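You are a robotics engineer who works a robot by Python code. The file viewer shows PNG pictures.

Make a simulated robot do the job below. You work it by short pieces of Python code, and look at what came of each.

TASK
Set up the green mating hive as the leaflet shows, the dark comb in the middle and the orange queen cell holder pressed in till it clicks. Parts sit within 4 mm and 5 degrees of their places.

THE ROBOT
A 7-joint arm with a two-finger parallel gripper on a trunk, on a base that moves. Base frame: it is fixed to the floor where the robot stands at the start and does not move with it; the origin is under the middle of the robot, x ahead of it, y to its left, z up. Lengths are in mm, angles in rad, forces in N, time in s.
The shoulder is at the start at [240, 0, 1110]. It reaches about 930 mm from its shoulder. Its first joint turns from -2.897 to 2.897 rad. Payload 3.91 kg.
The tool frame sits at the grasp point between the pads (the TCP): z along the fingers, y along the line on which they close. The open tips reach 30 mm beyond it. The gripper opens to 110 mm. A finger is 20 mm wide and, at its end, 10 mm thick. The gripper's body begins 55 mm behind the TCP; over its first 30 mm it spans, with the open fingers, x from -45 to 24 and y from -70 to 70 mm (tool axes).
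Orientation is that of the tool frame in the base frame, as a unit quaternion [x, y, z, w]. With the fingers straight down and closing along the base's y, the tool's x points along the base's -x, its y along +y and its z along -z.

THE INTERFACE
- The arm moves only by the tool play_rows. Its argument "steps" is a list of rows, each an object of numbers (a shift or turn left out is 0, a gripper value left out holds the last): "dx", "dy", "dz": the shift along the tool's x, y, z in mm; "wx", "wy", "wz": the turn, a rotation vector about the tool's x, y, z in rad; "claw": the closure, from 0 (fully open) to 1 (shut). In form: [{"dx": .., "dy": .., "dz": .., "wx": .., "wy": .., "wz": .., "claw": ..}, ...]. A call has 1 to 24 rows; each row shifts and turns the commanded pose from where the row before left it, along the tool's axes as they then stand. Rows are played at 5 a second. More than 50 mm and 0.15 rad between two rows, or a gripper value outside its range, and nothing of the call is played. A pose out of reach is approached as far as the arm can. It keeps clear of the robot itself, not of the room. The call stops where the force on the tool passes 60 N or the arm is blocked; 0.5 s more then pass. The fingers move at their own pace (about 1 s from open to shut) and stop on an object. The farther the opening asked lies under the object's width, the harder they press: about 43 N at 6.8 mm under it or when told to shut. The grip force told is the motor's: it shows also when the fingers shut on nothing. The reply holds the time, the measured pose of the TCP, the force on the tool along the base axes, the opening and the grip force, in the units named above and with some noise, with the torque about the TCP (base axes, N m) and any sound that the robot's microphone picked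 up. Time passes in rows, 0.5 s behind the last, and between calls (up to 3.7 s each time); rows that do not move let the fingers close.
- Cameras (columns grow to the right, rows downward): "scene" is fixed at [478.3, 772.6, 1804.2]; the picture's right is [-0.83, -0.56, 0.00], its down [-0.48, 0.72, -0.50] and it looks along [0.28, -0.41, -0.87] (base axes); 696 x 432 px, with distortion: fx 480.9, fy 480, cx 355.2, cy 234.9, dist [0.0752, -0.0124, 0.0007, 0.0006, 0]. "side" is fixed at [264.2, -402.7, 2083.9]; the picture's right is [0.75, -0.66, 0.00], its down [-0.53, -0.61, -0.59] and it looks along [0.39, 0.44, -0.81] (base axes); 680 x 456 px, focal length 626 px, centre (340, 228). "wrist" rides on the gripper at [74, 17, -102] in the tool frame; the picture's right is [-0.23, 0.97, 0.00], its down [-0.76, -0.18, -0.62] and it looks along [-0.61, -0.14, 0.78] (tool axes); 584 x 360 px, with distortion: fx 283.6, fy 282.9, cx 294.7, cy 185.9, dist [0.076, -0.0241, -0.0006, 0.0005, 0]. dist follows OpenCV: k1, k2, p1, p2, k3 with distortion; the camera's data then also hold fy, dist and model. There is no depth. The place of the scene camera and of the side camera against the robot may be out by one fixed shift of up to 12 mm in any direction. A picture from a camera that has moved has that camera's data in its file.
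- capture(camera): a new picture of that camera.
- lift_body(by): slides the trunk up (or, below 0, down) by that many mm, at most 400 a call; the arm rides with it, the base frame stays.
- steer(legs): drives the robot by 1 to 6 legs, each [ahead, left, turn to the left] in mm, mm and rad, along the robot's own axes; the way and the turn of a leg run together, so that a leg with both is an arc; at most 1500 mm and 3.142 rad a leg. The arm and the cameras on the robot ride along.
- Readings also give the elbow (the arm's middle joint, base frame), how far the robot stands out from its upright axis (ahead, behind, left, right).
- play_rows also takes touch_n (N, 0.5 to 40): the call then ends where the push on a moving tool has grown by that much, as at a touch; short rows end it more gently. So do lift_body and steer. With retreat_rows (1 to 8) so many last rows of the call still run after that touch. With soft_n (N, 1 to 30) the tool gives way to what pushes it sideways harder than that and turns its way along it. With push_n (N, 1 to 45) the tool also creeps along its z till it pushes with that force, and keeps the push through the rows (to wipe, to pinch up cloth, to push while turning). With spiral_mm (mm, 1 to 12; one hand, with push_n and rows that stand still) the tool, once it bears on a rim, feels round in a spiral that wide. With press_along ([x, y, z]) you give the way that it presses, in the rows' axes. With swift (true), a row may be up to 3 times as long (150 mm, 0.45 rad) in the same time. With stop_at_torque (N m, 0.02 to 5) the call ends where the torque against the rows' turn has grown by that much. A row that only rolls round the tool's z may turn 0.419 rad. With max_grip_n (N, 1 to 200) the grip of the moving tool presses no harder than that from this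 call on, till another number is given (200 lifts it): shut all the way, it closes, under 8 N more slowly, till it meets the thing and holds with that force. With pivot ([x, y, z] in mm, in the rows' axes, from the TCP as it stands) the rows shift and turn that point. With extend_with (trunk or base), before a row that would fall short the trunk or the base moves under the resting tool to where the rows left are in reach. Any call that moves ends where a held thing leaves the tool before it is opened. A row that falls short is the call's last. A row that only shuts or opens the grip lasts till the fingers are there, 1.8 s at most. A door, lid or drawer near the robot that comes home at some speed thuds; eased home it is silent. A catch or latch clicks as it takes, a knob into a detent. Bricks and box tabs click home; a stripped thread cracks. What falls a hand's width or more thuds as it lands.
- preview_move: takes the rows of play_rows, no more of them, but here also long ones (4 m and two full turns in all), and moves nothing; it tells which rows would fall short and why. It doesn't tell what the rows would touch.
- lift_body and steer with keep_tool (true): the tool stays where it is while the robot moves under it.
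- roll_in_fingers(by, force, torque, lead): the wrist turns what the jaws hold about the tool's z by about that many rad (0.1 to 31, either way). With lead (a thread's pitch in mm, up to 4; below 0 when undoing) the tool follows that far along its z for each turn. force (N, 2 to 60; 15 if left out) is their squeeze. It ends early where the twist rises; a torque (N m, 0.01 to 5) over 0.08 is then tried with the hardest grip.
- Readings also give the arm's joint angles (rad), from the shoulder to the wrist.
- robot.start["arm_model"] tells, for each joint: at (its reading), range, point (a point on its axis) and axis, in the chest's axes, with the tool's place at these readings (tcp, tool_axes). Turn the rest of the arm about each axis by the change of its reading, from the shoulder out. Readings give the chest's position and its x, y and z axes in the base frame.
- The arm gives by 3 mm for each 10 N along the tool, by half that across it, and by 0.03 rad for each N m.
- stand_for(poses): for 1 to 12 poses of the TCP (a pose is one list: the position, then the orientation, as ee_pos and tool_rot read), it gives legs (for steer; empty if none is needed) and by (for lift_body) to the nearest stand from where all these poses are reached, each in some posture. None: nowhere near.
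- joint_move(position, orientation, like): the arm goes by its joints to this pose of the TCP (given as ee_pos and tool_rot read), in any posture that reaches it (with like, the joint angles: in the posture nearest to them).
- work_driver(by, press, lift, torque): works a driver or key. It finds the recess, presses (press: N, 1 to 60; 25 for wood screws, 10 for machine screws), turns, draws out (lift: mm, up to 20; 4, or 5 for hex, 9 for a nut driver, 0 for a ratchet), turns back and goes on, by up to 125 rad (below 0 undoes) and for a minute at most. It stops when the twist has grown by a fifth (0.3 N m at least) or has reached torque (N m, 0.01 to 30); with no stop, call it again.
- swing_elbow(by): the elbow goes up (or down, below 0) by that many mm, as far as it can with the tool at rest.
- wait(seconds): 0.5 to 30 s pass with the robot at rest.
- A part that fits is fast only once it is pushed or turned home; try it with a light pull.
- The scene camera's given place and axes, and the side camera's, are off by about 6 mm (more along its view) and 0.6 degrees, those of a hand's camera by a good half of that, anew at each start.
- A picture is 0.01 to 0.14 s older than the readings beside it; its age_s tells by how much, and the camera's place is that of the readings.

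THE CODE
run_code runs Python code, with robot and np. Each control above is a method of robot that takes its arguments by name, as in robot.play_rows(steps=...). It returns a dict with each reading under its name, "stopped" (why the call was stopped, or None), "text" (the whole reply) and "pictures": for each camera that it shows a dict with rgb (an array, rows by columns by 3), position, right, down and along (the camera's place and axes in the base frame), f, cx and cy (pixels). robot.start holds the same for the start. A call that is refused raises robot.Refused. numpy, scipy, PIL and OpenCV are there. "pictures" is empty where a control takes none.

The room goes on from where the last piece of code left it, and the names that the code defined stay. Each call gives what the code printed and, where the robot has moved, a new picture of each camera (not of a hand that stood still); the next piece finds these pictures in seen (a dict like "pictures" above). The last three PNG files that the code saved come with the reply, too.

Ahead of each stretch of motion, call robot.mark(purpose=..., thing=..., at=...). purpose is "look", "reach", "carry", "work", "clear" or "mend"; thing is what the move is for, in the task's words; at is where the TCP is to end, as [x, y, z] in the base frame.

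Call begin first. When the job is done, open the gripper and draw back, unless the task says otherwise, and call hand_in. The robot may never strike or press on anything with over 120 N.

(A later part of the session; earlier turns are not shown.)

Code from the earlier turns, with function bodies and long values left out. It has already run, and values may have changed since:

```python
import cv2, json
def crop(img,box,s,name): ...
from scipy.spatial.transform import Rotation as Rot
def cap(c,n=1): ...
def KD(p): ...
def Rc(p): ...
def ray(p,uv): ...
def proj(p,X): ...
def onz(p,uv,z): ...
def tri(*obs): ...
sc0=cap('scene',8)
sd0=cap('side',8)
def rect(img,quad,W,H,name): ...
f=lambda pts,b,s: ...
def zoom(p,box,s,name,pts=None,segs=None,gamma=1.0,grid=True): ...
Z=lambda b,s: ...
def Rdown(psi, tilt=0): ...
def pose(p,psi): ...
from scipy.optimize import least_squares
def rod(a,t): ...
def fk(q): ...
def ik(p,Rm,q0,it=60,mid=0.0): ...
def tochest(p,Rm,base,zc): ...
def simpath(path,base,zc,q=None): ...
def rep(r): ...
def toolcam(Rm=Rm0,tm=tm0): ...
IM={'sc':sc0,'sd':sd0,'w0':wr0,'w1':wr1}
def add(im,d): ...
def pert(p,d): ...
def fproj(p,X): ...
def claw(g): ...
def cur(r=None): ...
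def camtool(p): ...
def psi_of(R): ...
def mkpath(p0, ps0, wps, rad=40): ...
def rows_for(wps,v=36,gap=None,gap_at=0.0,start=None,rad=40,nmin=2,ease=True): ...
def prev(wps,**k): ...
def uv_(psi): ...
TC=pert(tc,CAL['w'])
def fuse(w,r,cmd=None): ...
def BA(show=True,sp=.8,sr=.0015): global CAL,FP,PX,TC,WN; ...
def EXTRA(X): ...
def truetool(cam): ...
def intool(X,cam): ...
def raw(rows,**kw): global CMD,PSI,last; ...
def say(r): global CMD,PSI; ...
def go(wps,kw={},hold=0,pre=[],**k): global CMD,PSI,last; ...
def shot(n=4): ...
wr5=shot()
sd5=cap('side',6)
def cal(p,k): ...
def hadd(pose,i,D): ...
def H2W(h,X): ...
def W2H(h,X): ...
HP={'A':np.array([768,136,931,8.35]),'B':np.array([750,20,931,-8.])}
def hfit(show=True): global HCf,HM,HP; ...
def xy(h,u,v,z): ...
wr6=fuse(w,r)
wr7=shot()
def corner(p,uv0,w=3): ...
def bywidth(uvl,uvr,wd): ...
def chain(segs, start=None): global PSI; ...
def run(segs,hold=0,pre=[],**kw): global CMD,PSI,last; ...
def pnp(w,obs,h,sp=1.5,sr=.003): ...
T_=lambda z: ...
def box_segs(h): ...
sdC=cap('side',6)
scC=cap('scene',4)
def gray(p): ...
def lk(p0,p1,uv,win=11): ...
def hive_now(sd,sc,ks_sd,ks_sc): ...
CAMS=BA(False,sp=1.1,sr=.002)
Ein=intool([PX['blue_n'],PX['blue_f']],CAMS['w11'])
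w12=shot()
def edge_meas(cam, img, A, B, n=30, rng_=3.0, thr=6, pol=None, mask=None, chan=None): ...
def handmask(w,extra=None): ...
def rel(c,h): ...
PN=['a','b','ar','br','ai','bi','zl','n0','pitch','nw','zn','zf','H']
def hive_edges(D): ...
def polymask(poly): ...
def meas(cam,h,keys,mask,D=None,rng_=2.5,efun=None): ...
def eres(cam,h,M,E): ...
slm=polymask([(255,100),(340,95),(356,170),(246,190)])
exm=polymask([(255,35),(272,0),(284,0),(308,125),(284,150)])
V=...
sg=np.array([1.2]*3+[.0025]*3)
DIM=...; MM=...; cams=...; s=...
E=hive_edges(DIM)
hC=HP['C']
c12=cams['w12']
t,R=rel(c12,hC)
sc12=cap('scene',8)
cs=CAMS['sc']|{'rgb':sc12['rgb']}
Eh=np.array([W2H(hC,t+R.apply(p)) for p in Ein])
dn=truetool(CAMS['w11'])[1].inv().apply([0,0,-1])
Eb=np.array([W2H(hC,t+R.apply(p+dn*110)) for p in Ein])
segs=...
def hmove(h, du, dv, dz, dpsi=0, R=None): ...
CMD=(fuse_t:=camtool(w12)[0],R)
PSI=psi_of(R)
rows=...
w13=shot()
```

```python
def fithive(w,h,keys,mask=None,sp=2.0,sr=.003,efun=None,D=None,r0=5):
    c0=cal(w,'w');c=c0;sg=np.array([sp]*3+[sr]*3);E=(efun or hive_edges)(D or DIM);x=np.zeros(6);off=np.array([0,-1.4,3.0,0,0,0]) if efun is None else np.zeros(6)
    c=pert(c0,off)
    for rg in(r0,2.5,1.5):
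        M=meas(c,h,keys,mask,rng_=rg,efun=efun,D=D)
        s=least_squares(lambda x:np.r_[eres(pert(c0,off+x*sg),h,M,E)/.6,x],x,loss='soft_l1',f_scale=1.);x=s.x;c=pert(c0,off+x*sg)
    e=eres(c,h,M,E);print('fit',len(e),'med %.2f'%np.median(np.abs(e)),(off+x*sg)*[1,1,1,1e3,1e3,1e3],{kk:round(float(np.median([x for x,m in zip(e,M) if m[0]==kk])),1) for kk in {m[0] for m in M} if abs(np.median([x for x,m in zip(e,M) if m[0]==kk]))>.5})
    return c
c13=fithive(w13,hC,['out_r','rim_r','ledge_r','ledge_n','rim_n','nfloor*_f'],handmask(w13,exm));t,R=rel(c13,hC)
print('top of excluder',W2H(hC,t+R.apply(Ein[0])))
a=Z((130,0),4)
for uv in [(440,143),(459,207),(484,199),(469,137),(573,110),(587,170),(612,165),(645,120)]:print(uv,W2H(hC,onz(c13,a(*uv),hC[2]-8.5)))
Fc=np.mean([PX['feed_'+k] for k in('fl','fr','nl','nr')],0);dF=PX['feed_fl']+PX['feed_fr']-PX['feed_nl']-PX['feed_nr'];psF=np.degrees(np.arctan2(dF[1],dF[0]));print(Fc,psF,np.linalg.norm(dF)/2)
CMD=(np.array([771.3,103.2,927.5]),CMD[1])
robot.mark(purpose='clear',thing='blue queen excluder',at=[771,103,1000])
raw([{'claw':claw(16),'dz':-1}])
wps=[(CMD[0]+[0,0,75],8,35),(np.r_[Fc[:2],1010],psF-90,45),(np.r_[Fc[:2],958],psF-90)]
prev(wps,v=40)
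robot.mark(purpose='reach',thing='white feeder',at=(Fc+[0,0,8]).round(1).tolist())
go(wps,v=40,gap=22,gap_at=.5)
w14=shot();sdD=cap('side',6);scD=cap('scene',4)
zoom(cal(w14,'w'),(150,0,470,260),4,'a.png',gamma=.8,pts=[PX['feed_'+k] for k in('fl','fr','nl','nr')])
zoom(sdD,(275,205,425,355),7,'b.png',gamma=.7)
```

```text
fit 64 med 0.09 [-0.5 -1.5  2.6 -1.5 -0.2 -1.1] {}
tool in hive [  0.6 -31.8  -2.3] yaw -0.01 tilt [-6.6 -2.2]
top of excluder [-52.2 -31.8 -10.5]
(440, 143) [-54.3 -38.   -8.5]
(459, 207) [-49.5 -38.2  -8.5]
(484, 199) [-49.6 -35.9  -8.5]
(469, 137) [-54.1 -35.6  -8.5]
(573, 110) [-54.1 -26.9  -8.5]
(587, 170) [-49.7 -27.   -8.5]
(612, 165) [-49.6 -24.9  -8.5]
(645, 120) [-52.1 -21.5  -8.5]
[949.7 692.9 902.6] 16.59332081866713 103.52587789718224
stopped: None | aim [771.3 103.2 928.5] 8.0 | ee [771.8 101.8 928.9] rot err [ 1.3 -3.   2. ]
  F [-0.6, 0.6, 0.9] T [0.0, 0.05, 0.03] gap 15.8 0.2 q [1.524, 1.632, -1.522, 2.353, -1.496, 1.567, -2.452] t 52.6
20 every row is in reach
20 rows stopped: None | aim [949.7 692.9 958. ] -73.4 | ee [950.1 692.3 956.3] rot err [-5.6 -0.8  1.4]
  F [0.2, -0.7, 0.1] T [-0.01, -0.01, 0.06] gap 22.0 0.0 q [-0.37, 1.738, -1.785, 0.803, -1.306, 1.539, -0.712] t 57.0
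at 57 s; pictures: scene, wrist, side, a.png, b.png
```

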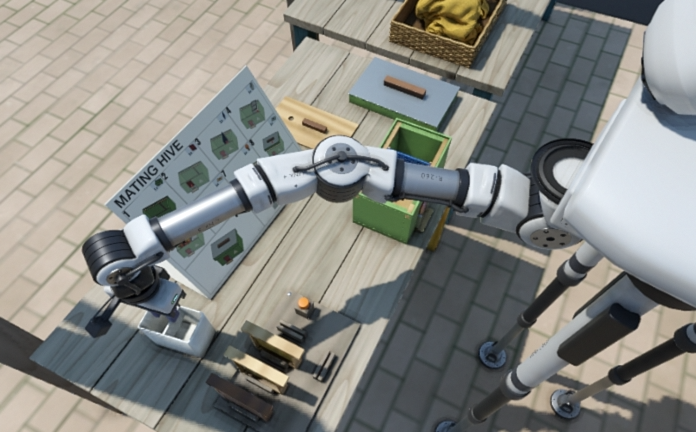

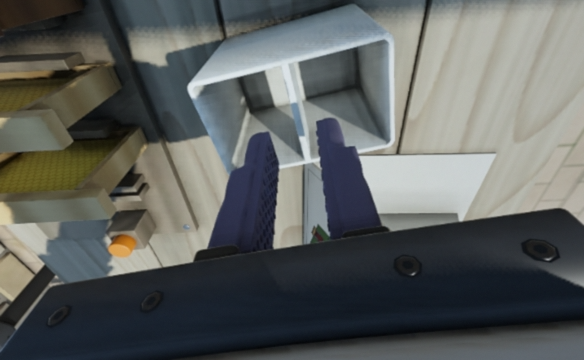

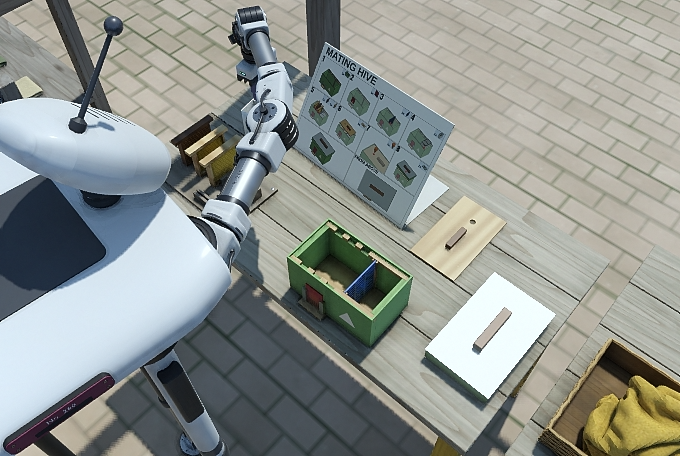

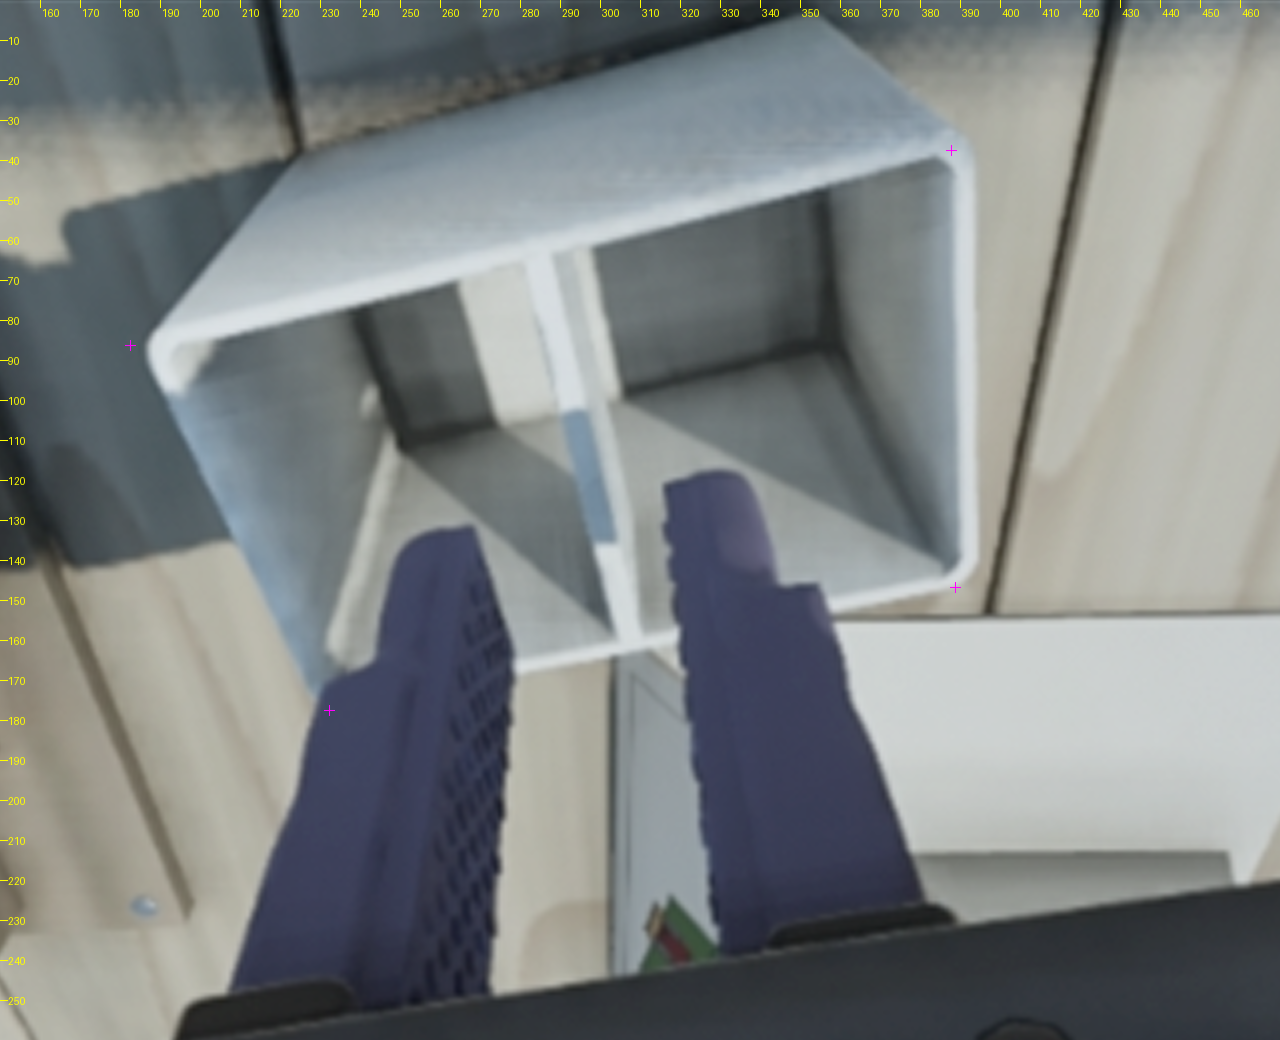

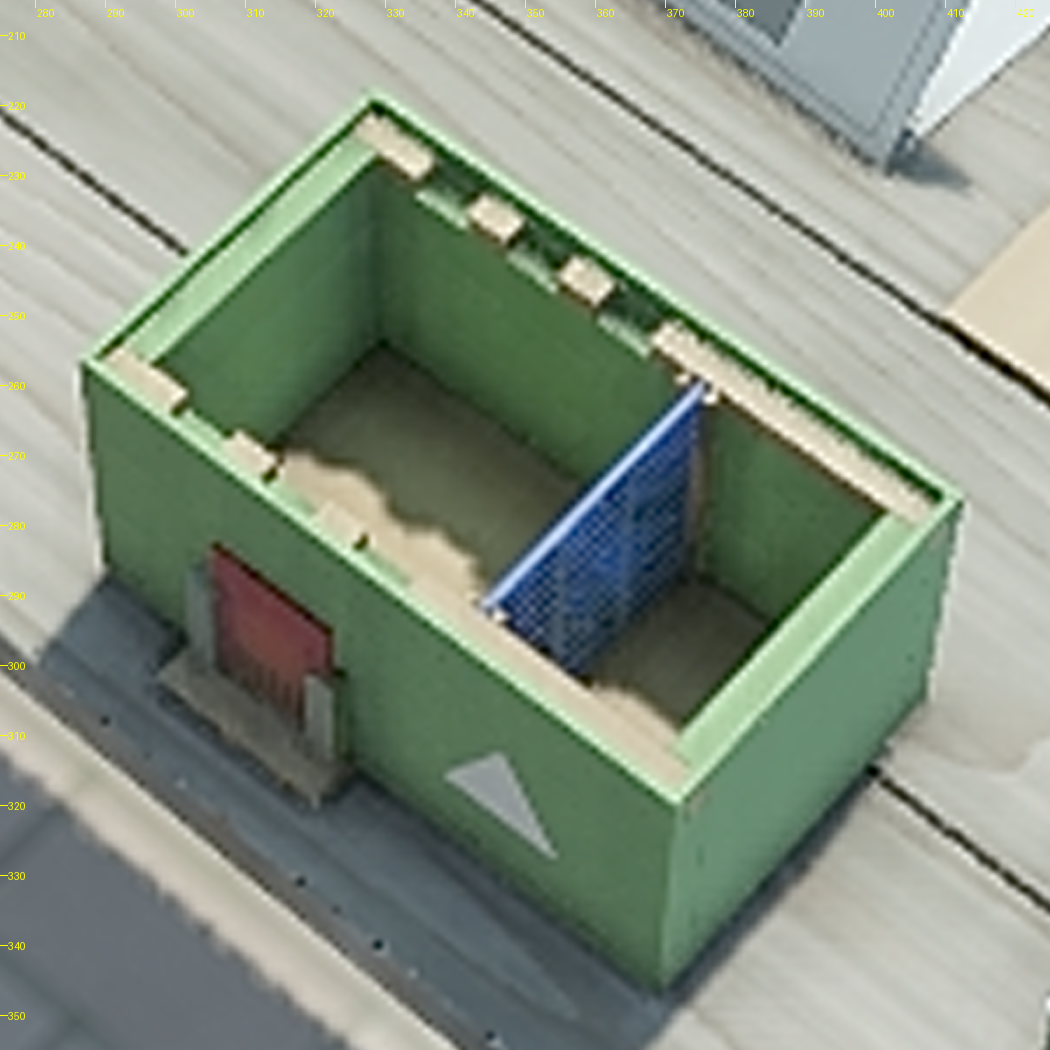

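```python
zoom(cal(w14,'w'),(0,20,210,290),5,'a.png',gamma=.7,pts=[PX[k] for k in('orange','screw','c1_fr','c1_fl','c2_fr','c2_fl','c3_fr','c3_fl','c1_nr','c1_nl')])
def feed_edges(D):
    g=type('o',(),D);E={}
    for s,n in((1,'f'),(-1,'n')):
        E['out_'+n]=((s*g.p,-g.q+6,0),(s*g.p,g.q-6,0));E['in_'+n]=((s*(g.p-g.t),-g.q+6,0),(s*(g.p-g.t),g.q-6,0))
        E['div_'+n]=((g.c+s*g.d,-g.q+4,0),(g.c+s*g.d,g.q-4,0))
    for s,n in((1,'l'),(-1,'r')):
        E['out_'+n]=((-g.p+6,s*g.q,0),(g.p-6,s*g.q,0));E['in_'+n]=((-g.p+6,s*(g.q-g.t),0),(g.p-6,s*(g.q-g.t),0))
        E['bot_'+n]=((-g.p+6,s*g.q,g.H),(g.p-6,s*g.q,g.H))
    return {k:(np.array(a,float),np.array(b,float)) for k,(a,b) in E.items()}
a=Z((150,0),4);c14=cal(w14,'w')
for uv in [(548,245),(551,256),(640,640),(622,644),(527,261),(975,300),(960,300),(200,470),(170,325),(700,205),(700,219),(560,668)]:
    print(uv,intool(onz(c14,a(*uv),902.6),c14))
```

```text
(548, 245) [31.9  2.8 54.1]
(551, 256) [30.6  2.8 54.1]
(640, 640) [-28.5   2.5  54.4]
(622, 644) [-28.6  -0.4  54.4]
(527, 261) [30.7 -0.3 54.1]
(975, 300) [12.5 54.3 54.2]
(960, 300) [12.9 52.5 54.2]
(200, 470) [ 14.  -52.6  54.2]
(170, 325) [ 33.3 -47.4  54.1]
(700, 205) [32.  21.9 54.1]
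(700, 219) [30.4 21.7 54.1]
(560, 668) [-30.8 -11.2  54.5]
at 57 s; pictures: a.png
```

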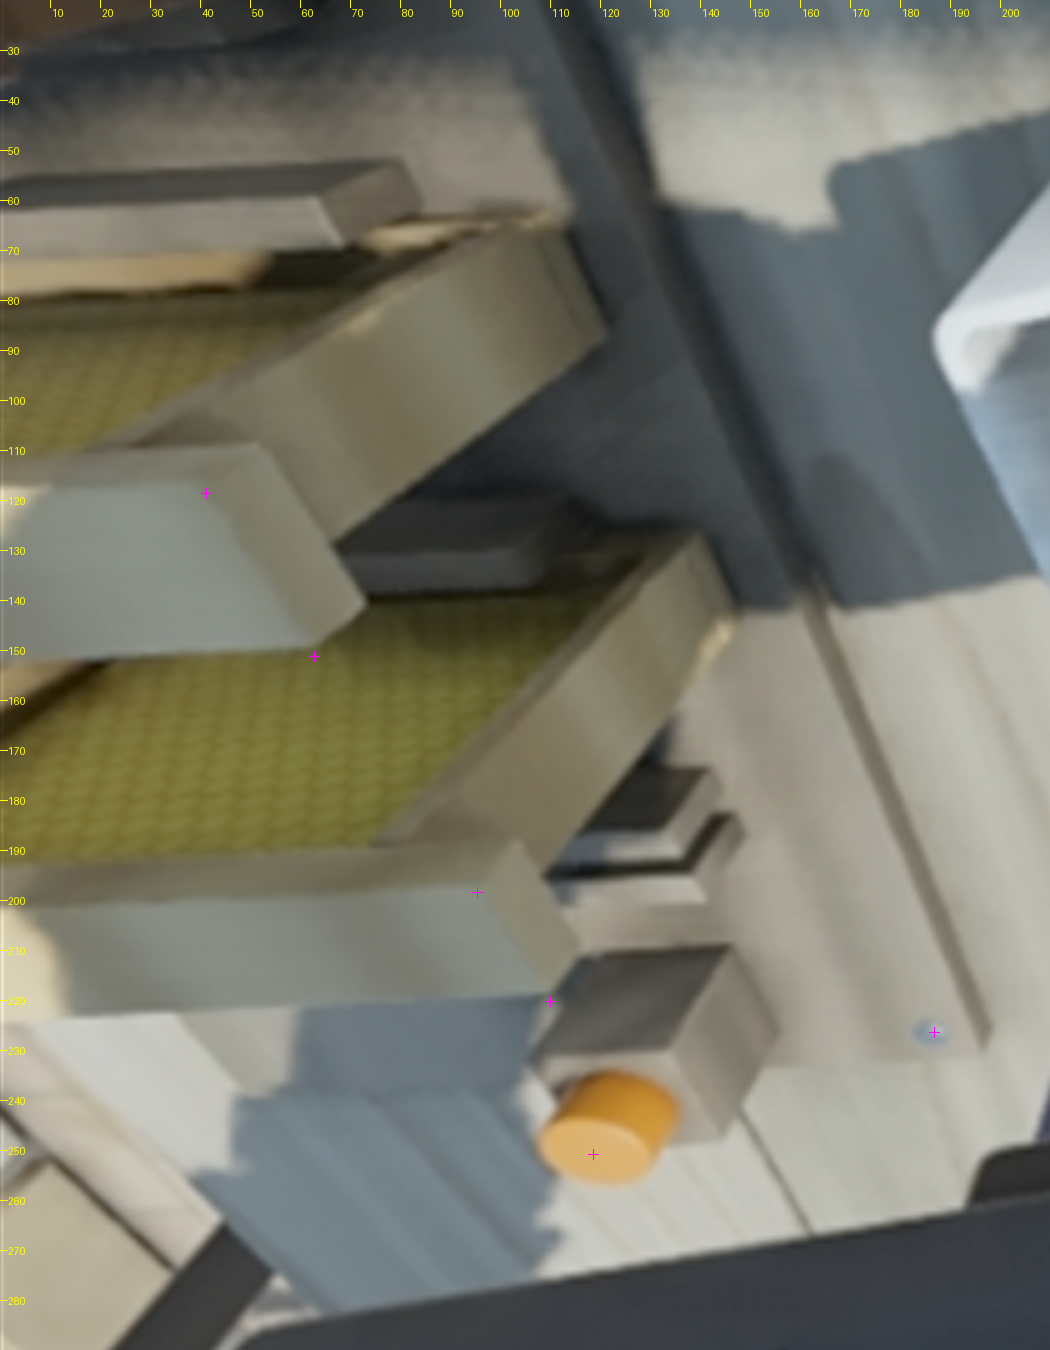

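```python
b=Z((0,20),5);IM['w14']=w14
add('w14',{'orange':b(594,1151),'screw':b(930,1032),'c1_fl':b(477,883),'c1_fr':b(548,995),'c2_fl':b(206,481),'c2_fr':b(314,648)})
CAMS=BA(True,sp=1.1,sr=.002);c14=CAMS['w14']
FD=dict(p=52.3,q=31,t=2,c=0,d=1.5,H=-100);hF=np.array([950.5,692.5,904.5,16.6])
def jointfit(views,efun,D,h,free,rs=(3,2,1.5),prior=3):
    D=dict(D);h=h.copy();d0=np.array([D[k] for k in free]);h0=h.copy()
    for rg in rs:
        MM=[meas(c,h,ks,m,D=D,rng_=rg if sig<.7 else min(rg,1.3),efun=efun) for c,ks,m,sig in views]
        def res(x):
            E=efun(D|dict(zip(free,x[4:])));return np.concatenate([eres(v[0],x[:4],M,E)/v[3] for v,M in zip(views,MM) if M]+[(x[4:]-d0)/prior,(x[:4]-h0)/8])
        s=least_squares(res,np.r_[h,[D[k] for k in free]],loss='soft_l1',f_scale=1.);h=s.x[:4];D.update(zip(free,map(float,s.x[4:])))
    E=efun(D)
    for v,M in zip(views,MM):
        if not M:print('none');continue
        e=eres(v[0],h,M,E);print(len(e),{kk:round(float(np.median([x for x,m in zip(e,M) if m[0]==kk])),1) for kk in sorted({m[0] for m in M})})
    print(h.round(2).tolist(),{k:round(v,2) for k,v in D.items()});return D,h
m14=handmask(w14)&polymask([(225,125),(285,125),(285,260),(190,260)])|polymask([(312,112),(350,112),(385,240),(312,240)])|polymask([(243,127),(272,127),(283,165),(283,260),(200,260),(226,166)])
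FD,hF=jointfit([(c14,['out_r','out_f','in_l','in_f','div_n','bot_l'],m14,.5),(CAMS['sd']|{'rgb':sd0['rgb']},['out_l','out_f'],None,1.),(CAMS['sc']|{'rgb':sc0['rgb']},['out_r','out_f'],None,1.)],feed_edges,FD,hF,['p','H','c'])
t,R=truetool(c14);print(intool(hF[:3],c14),psi_of(R)+90-hF[3])
zoom(c14,(170,0,410,190),5.5,'a.png',gamma=1.2,segs=[(H2W(hF,a_),H2W(hF,b_)) for k,(a_,b_) in feed_edges(FD).items()])
```

```text
{'sc': array([ 0.4818,  1.3704,  9.0764, -0.0001, -0.0062,  0.0015]), 'sd': array([ 1.7118, -2.1139,  0.1638,  0.0033, -0.0028,  0.0003]), 'w': array([-1.0615, -0.1567,  6.3929, -0.0043, -0.0013, -0.002 ])} [ 0.912  -1.5446 -0.3416  0.    ]
w0 [-0.1 -0.5 -0.  -0.6  0.  -0.3]; w1 [-0.2 -0.5 -0.8 -0.4  0.7 -0. ]; w2 [ 0.3 -0.9  0.8 -0.2  0.4  0.6]; w3 [ 0.   0.2 -0.2 -0.2 -0.6 -0.4]; w10 [ 0.   1.3 -0.   1.3 -0.6  0.1]; w6 [ 0.4  0.1  0.3  0.1 -0.7  0.1]; w11 [ 0.   0.1 -0.  -0.2  0.8 -0.2]; w14 [ 0.1  0.6  0.2 -0.4 -0.3  0.2]; sc rms 0.24 [('plate_nr', [-0.1, -1.1])]; sd rms 0.18 []; w0 rms 0.25 []; w1 rms 0.27 [('c3_nl', [0.5, -1.1])]; w2 rms 0.16 []; w3 rms 0.10 []; w10 rms 0.17 []; w6 rms 0.14 []; w11 rms 0.08 []; w14 rms 0.09 []; f110 rms 0.26 []; f70 rms 0.49 []; f60 rms 0.27 []; f23 rms 0.23 []; 
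55 {'bot_l': 0.1, 'div_n': 0.1, 'in_f': 0.7, 'in_l': -0.0, 'out_f': -0.2, 'out_r': -0.1}
23 {'out_f': -0.3, 'out_l': -0.3}
23 {'out_f': 0.4, 'out_r': 0.9}
[949.72, 693.9, 904.94, 16.74] {'p': 51.35, 'q': 31, 't': 2, 'c': 0.92, 'd': 1.5, 'H': -100.93}
[ 2.1 -0.2 52.2] -0.09713443466021232
at 57 s; pictures: a.png
```

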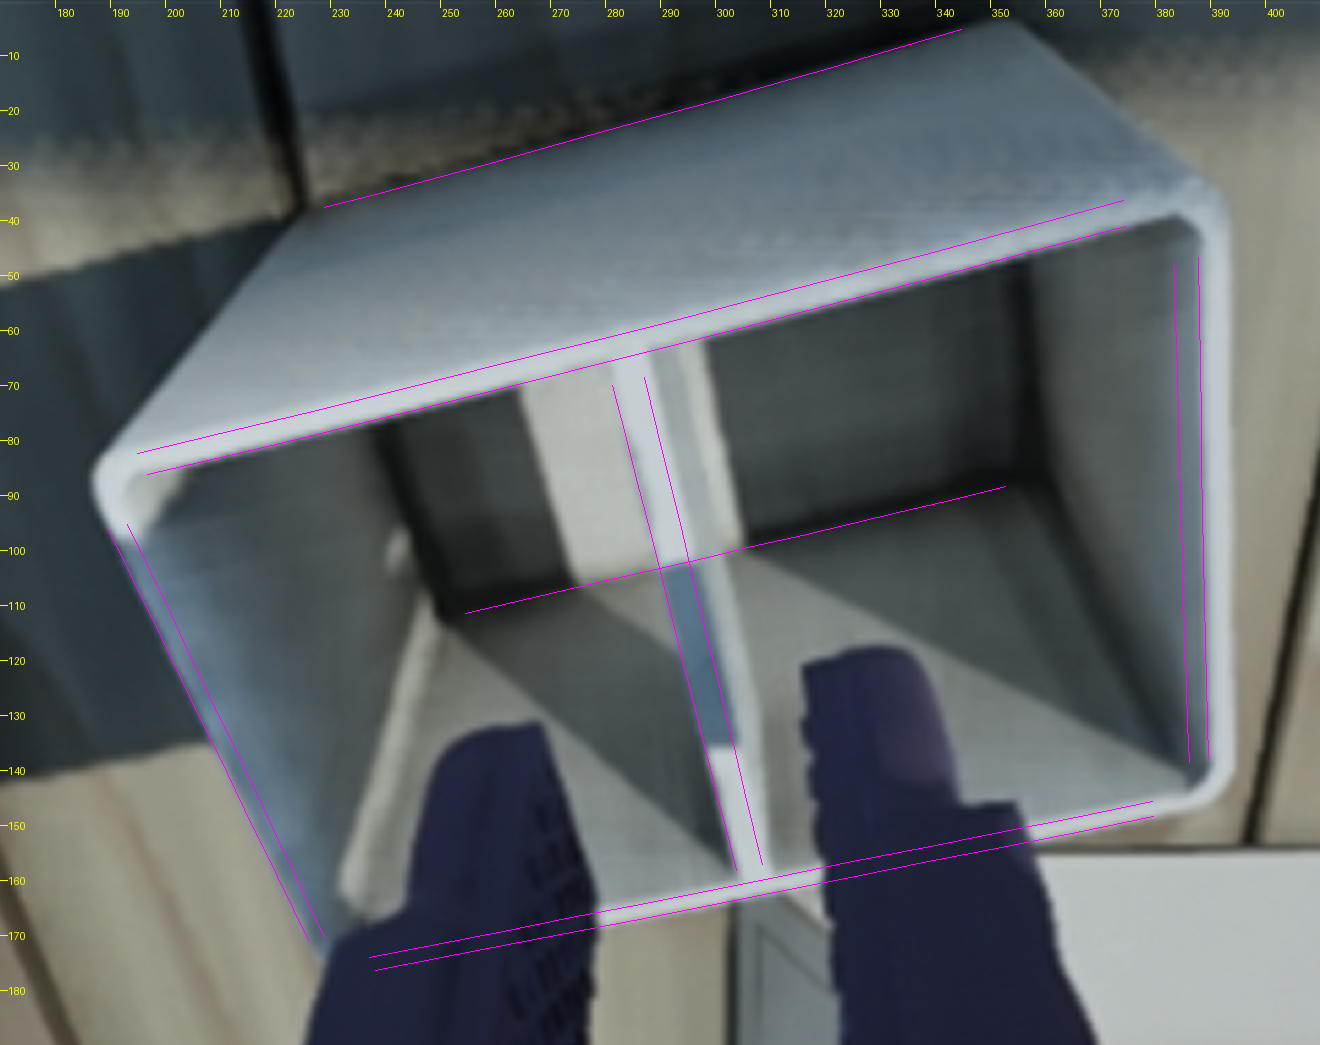

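```python
raw([{'dx':0.8,'dy':0.3,'dz':11},{'dx':0.8,'dy':0.3,'dz':17},{'dx':0.5,'dy':0.15,'dz':11},{'dz':3},{'claw':1.0}])
w15=shot()
FD.update(p=52.4,c=0)
class TW: pass
# the feeder in the tool frame: use a camera that sits in a frame with the tool upright at the origin
def toolworld(w):
    R0=Rdown(0);c=dict(TC);c['rgb']=w['rgb'];c['position']=R0.apply(TC['position']);c['right'],c['down'],c['along']=R0.apply(Rc(TC));return c
ct=toolworld(w15);hFt=np.array([0,0,-10.2,90.])
zoom(ct,(130,0,470,240),4,'a.png',gamma=1,segs=[(H2W(hFt,a_),H2W(hFt,b_)) for k,(a_,b_) in feed_edges(FD).items()])
```

```text
stopped: None | aim [949.8 695.1 916. ] -73.4 | ee [950.5 693.1 914.5] rot err [-5.6 -0.8  1.4]
  F [0.0, -0.5, 0.2] T [0.01, -0.01, 0.01] gap 2.9 42.4 q [-0.368, 1.684, -1.806, 0.812, -1.33, 1.484, -0.705] t 58.8
at 59 s; pictures: scene, wrist, side, a.png
```

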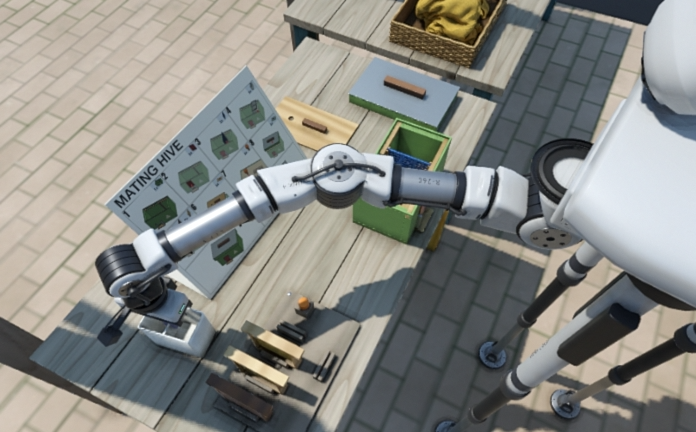

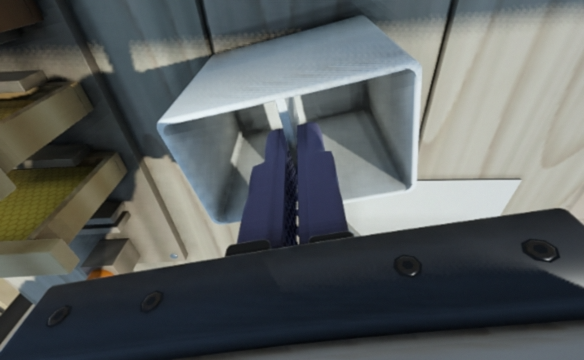

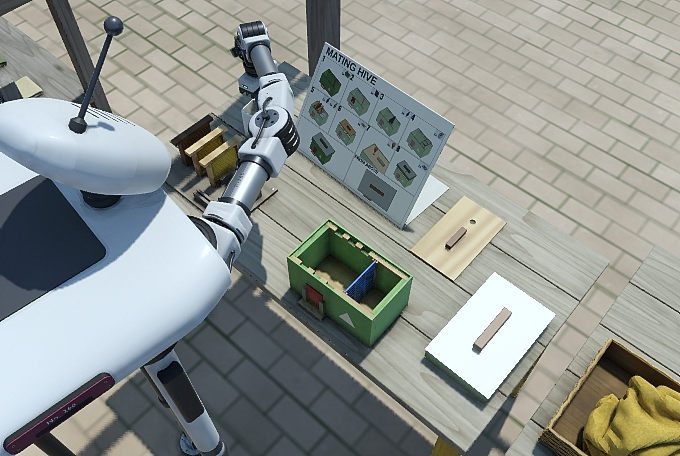

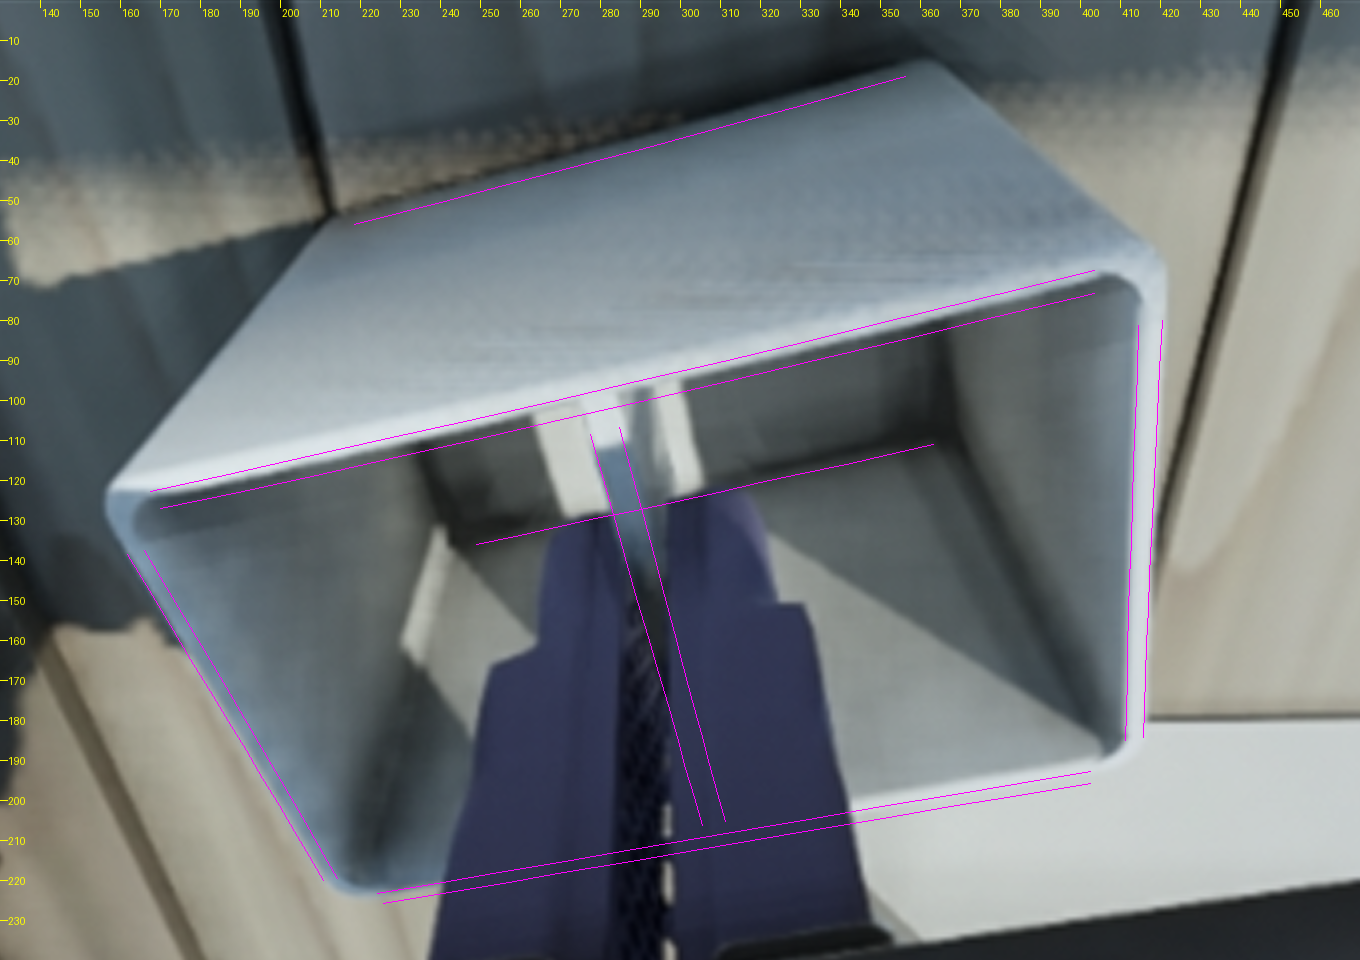

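```python
def hive_side(sd,h,keys=['out_*','vert_nr','vert_nl']):
    c=CAMS['sd']|{'rgb':sd['rgb']};E=hive_edges(DIM);h=h.copy()
    for rg in(1.8,1.2,1.2):
        M=meas(c,h,keys,None,rng_=rg);s=least_squares(lambda x:eres(c,np.r_[x[:2],h[2],x[2]],M,E)/.5,h[[0,1,3]],loss='soft_l1');h=np.r_[s.x[:2],h[2],s.x[2]]
    return h
hC_s=hive_side(sdC,hC);hD_s=hive_side(sdD,hC);hD=hC+(hD_s-hC_s);print(hC_s.round(2).tolist(),hD.round(2).tolist())
p0=CMD[0].copy()
wps=[(p0+[0,0,30],PSI,20),(p0+[-15,-20,150],PSI,70),(xy(hD,0,-71.5,1070),hD[3]-90,25),(xy(hD,0,-71.5,1050),hD[3]-90)]
prev(wps,v=40)
robot.mark(purpose='carry',thing='white feeder',at=xy(hD,0,-71.5,923).round(1).tolist())
go(wps,v=40)
w16=shot()
zoom(cal(w16,'w'),(100,0,500,260),3.4,'a.png',gamma=.8,segs=[(H2W(hD,a_),H2W(hD,b_)) for k,(a_,b_) in hive_edges(DIM).items() if k[:3] in('out','led')])
```

```text
[766.29, 134.08, 927.69, 8.28] [766.85, 133.06, 927.69, 7.96]
22 every row is in reach
22 rows stopped: None | aim [ 776.8   62.2 1050. ] -82.0 | ee [ 775.3   57.7 1050.7] rot err [ 1.5 -1.3  1.1]
  F [1.0, -1.3, -1.2] T [0.02, -0.01, 0.01] gap 2.9 43.4 q [1.597, 1.768, -1.244, 2.203, -1.216, 1.707, -1.049] t 63.7
at 64 s; pictures: scene, wrist, side, a.png
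```

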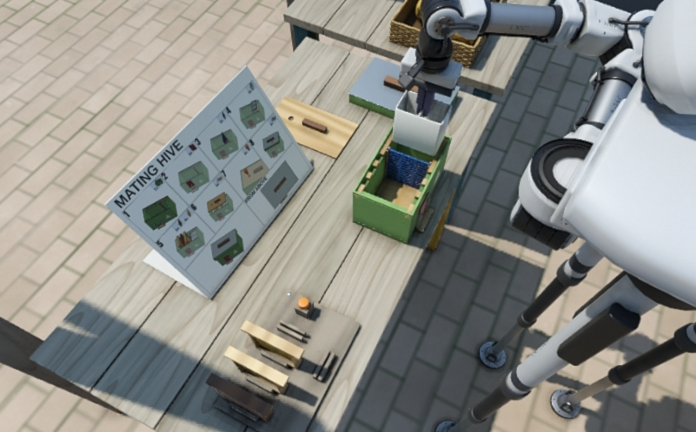

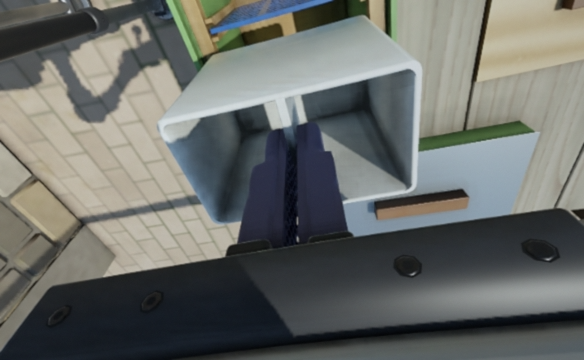

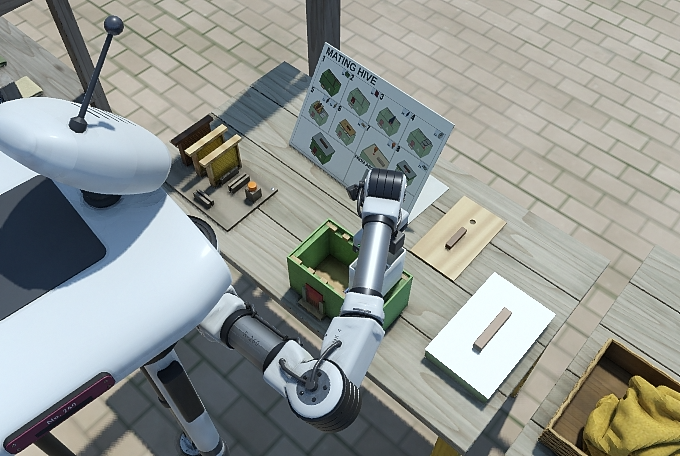

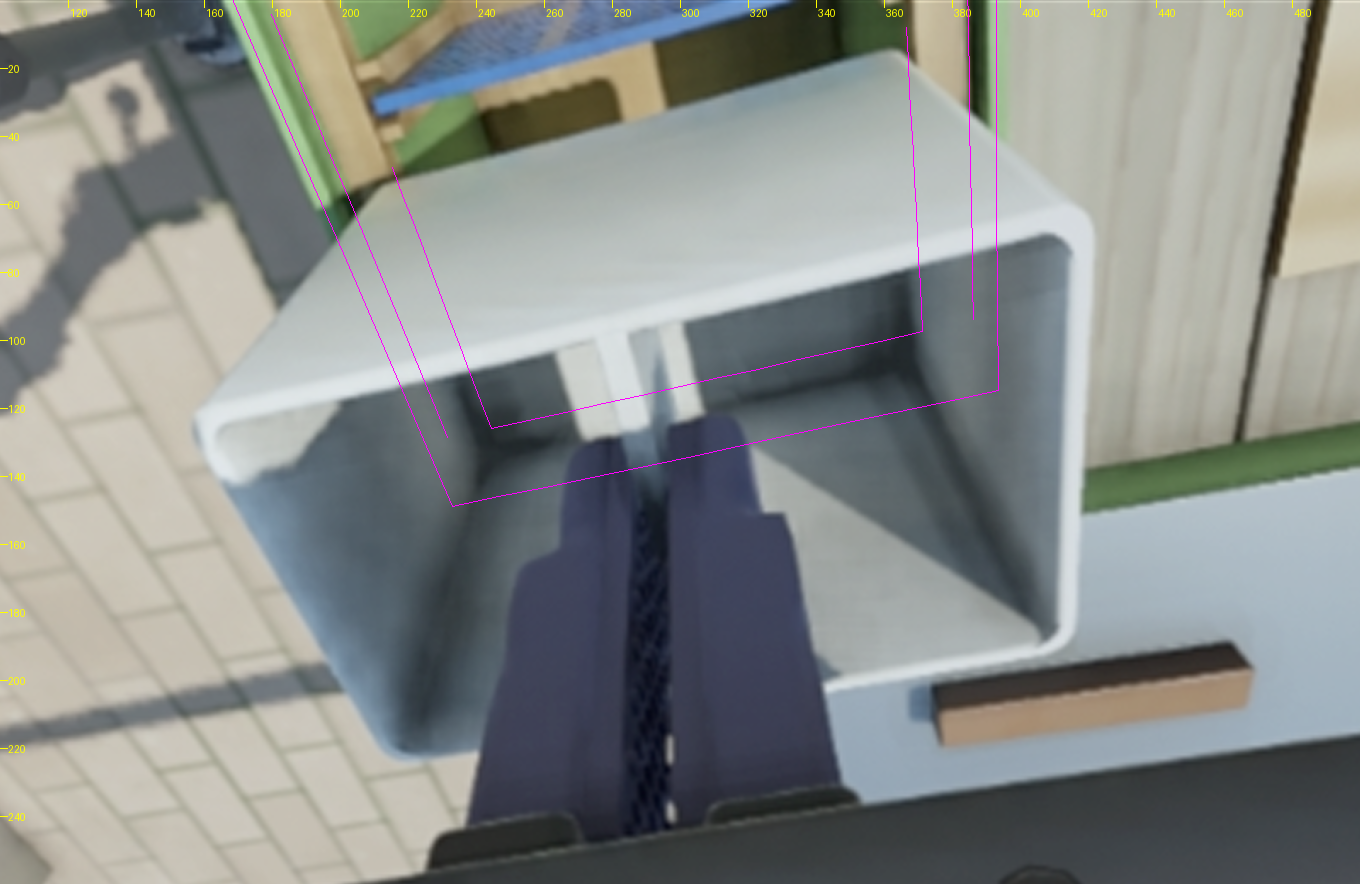

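```python
def obj6(x):  # x,y,z,yaw deg, rx, ry (mrad)
    return x[:3],Rot.from_rotvec([x[4]/1e3,x[5]/1e3,0])*Rot.from_euler('z',x[3],degrees=True)
def fit6(c,efun,D,x0,keys,mask,rs=(4,2,1.5),free=[],sig=(4,4,2,2,15,15),dsig=1.0):
    x=np.r_[x0,[D[k] for k in free]].astype(float);xs=x.copy();h0=np.zeros(4)
    def ef(x):
        t,R=obj6(x);return {k:(t+R.apply(a_),t+R.apply(b_)) for k,(a_,b_) in efun(D|dict(zip(free,x[6:]))).items()}
    for rg in rs:
        Ex=ef(x);M=meas(c,h0,keys,mask,D=D,rng_=rg,efun=lambda _:Ex)
        s=least_squares(lambda x:np.r_[eres(c,h0,M,ef(x))/.5,(x-xs)/np.r_[sig,[dsig]*len(free)]],x,loss='soft_l1',f_scale=1.);x=s.x
    e=eres(c,h0,M,ef(x));print('fit6',x.round(2).tolist(),len(e),{kk:round(float(np.median([v for v,m in zip(e,M) if m[0]==kk])),1) for kk in sorted({m[0] for m in M})})
    return x,ef(x)
def feed2(D):
    E=feed_edges(D);g=type('o',(),D);r=4*(1-.707)
    E['vfl']=(np.array([g.p-r,g.q-r,-5.]),np.array([g.p-r,g.q-r,g.H+3]));E['vnl']=(np.array([-g.p+r,g.q-r,-5.]),np.array([-g.p+r,g.q-r,g.H+3]));return E
fing=polymask([(262,125),(300,118),(320,120),(336,150),(352,240),(232,250),(250,162)])
ct=toolworld(w16)
xF,EF=fit6(ct,feed_edges,FD|{'H':-100},[-1.3,0,-10.2,90,0,0],['out_r','out_f','out_n','in_l','in_f','bot_l'],fing,free=['q','t'],sig=(4,4,1,2,10,10))
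def hive3(D):
    E=hive_edges(D)
    for s,n in((1,'f'),(-1,'n')):E['ledge_'+n]=(np.array([s*D['ai'],-60,D['zl']]),np.array([s*D['ai'],-10,D['zl']]))
    return E
fm=polymask([(155,120),(212,51),(364,11),(424,60),(420,200),(210,228)])
a=Z((100,0),3.4)
c0=cal(w16,'w');off=np.array([0,-1.4,3.0,0,0,0]);sg=np.array([2.5]*3+[.002]*3);x=np.zeros(6);E3=hive3(DIM)
zoom(w16,(165,0,255,65),14,'b.png',gamma=1)
for rg in(5,2.5,1.5):
    M=meas(pert(c0,off+x*sg),hD,['out_n','rim_n','out_f','rim_f','ledge_f'],fm,rng_=rg,efun=hive3)
    Xp=H2W(hD,[[-52,-25.9,-8.5],[-52,-37.0,-8.5]]);Up=np.array([a(369,71),a(390,131)])
    s=least_squares(lambda x:np.r_[eres(pert(c0,off+x*sg),hD,M,E3)/.6,(fproj(pert(c0,off+x*sg),Xp)-Up).ravel()/.4,x],x,loss='soft_l1');x=s.x
c16=pert(c0,off+x*sg);print((off+x*sg)*[1,1,1,1e3,1e3,1e3],len(M),np.round(s.fun[-10:-6],1));t,R=rel(c16,hD)
def t2h(X,t,R,h): return W2H(h,t+R.apply(Rdown(0).inv().apply(X)))
tf,Rf=obj6(xF)
for z in(0,-100):print([t2h(tf+Rf.apply([su*52.4,sv*xF[6],z]),t,R,hD).round(1).tolist() for su in(1,-1) for sv in(1,-1)])
zoom(c16,(150,0,430,140),5,'a.png',gamma=.9,segs=[(H2W(hD,a_),H2W(hD,b_)) for k,(a_,b_) in E3.items() if k[:3] in('out','led','rim')],pts=Xp)
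```

```text
fit6 [-1.75, 0.22, -10.28, 89.94, 4.74, 2.85, 31.09, 2.46] 58 {'bot_l': 0.0, 'in_f': -0.0, 'in_l': -0.0, 'out_f': -0.0, 'out_n': -0.0, 'out_r': -0.1}
[ 1.8  0.8  0.3  0.1 -0.2 -0.1] 20 [-4.5  0.3 -3.2  0.6]
tool in hive [ -0.6 -75.5 123.7] yaw -89.90 tilt [2.2 1.4]
[[52.0, -42.6, 113.9], [52.0, -104.8, 113.7], [-52.8, -42.7, 113.2], [-52.8, -104.9, 112.9]]
[[52.7, -42.2, 13.9], [52.7, -104.4, 13.7], [-52.1, -42.3, 13.2], [-52.1, -104.5, 12.9]]
at 64 s; pictures: b.png, a.png
```

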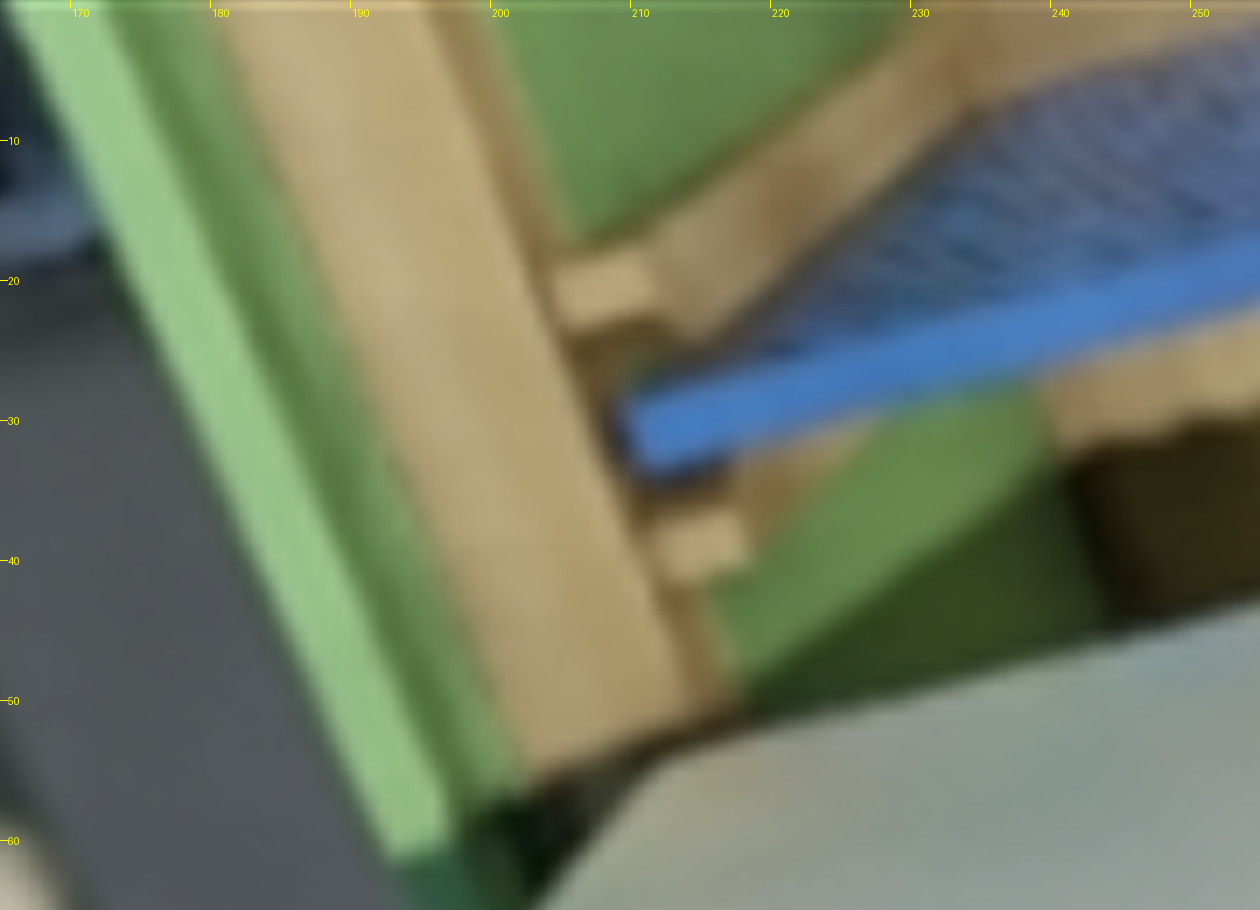

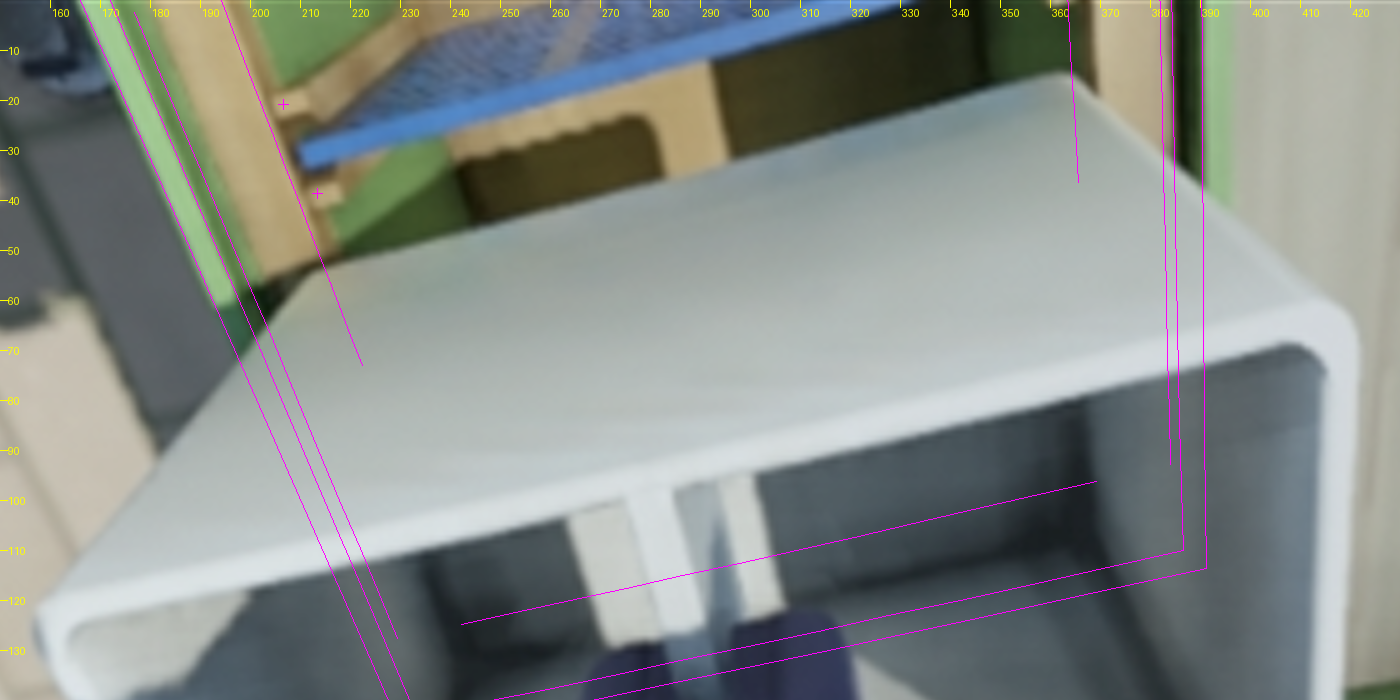

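```python
def lineres(c,h,A,B,uv):
    o,d=ray(c,uv);A=H2W(h,A);B=H2W(h,B);n=np.cross(A-o,B-o);n/=np.linalg.norm(n);return n@d*283
man=[('out_f',(396,20)),('rim_f',(390.3,20)),('ledge_f',(368.4,10)),('out_n',(178.7,30)),('rim_n',(184.2,30)),('ledge_n',(203.7,20))]
Up=np.array([(207.8,20.8),(214.6,39.0)])
s=least_squares(lambda x:np.r_[[lineres(pert(c0,off+x*sg),hD,*E3[k],uv)/.4 for k,uv in man],(fproj(pert(c0,off+x*sg),Xp)-Up).ravel()/.4,x],np.zeros(6));x=s.x;print(s.fun)
for rg in(1.5,1.2):
    M=meas(pert(c0,off+x*sg),hD,['out_n','rim_n','out_f','rim_f','ledge_f','ledge_n'],fm,rng_=rg,efun=hive3)
    s=least_squares(lambda x:np.r_[eres(pert(c0,off+x*sg),hD,M,E3)/.6,(fproj(pert(c0,off+x*sg),Xp)-Up).ravel()/.4,x],x,loss='soft_l1');x=s.x
c16=pert(c0,off+x*sg);print((off+x*sg)*[1,1,1,1e3,1e3,1e3],len(M),np.round(s.fun[:-6],1));t,R=rel(c16,hD)
for z in(0,-100):print([t2h(tf+Rf.apply([su*52.4,sv*xF[6],z]),t,R,hD).round(1).tolist() for su in(1,-1) for sv in(1,-1)])
print([W2H(hD,onz(c16,uv,hD[2]-9.5)) for uv in((210.5,31.3),(255,19),(322,1.5))])
zoom(c16,(150,0,430,140),5,'a.png',gamma=.9,segs=[(H2W(hD,a_),H2W(hD,b_)) for k,(a_,b_) in E3.items() if k[:3] in('out','led','rim')],pts=Xp)
sc16=cap('scene',6);cs=CAMS['sc']|{'rgb':sc16['rgb']}
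fseg=[(H2W(hD,t2h(a_,t,R,hD)),H2W(hD,t2h(b_,t,R,hD))) for k,(a_,b_) in EF.items() if k[:3] in('out','bot')]
zoom(cs,(375,80,465,180),11,'b.png',gamma=.8,segs=fseg+[(H2W(hD,a_),H2W(hD,b_)) for k,(a_,b_) in E3.items() if k[:3] in('out',)])
```

```text
[ 0.2  0.4 -1.  -1.3 -1.7  1.9 -0.6  0.3 -0.6  0.2 -0.  -0.1  0.8  0.1 -0.  -0. ]
[-0.2 -2.   5.4  0.1 -0.  -0.1] 24 [-0.1  0.3 -0.2 -0.1 -0.1  0.1  0.4  0.   0.5  0.5  0.7  0.5  1.   0.8 -0.2  0.  -0.2 -0.2  0.  -0.2 -0.3 -0.5  0.2 -0.5 -0.8  0.2 -0.7  0.3]
tool in hive [ -2.8 -76.  117.9] yaw -89.90 tilt [2.  1.5]
[[49.8, -43.1, 108.1], [49.9, -105.3, 107.8], [-55.0, -43.2, 107.4], [-54.9, -105.4, 107.1]]
[[50.5, -42.7, 8.1], [50.5, -104.9, 7.8], [-54.3, -42.8, 7.4], [-54.3, -104.9, 7.1]]
[array([-52.9, -32.1,  -9.5]), array([-20.6, -31.9,  -9.5]), array([ 25.2, -32.7,  -9.5])]
at 64 s; pictures: a.png, b.png
```

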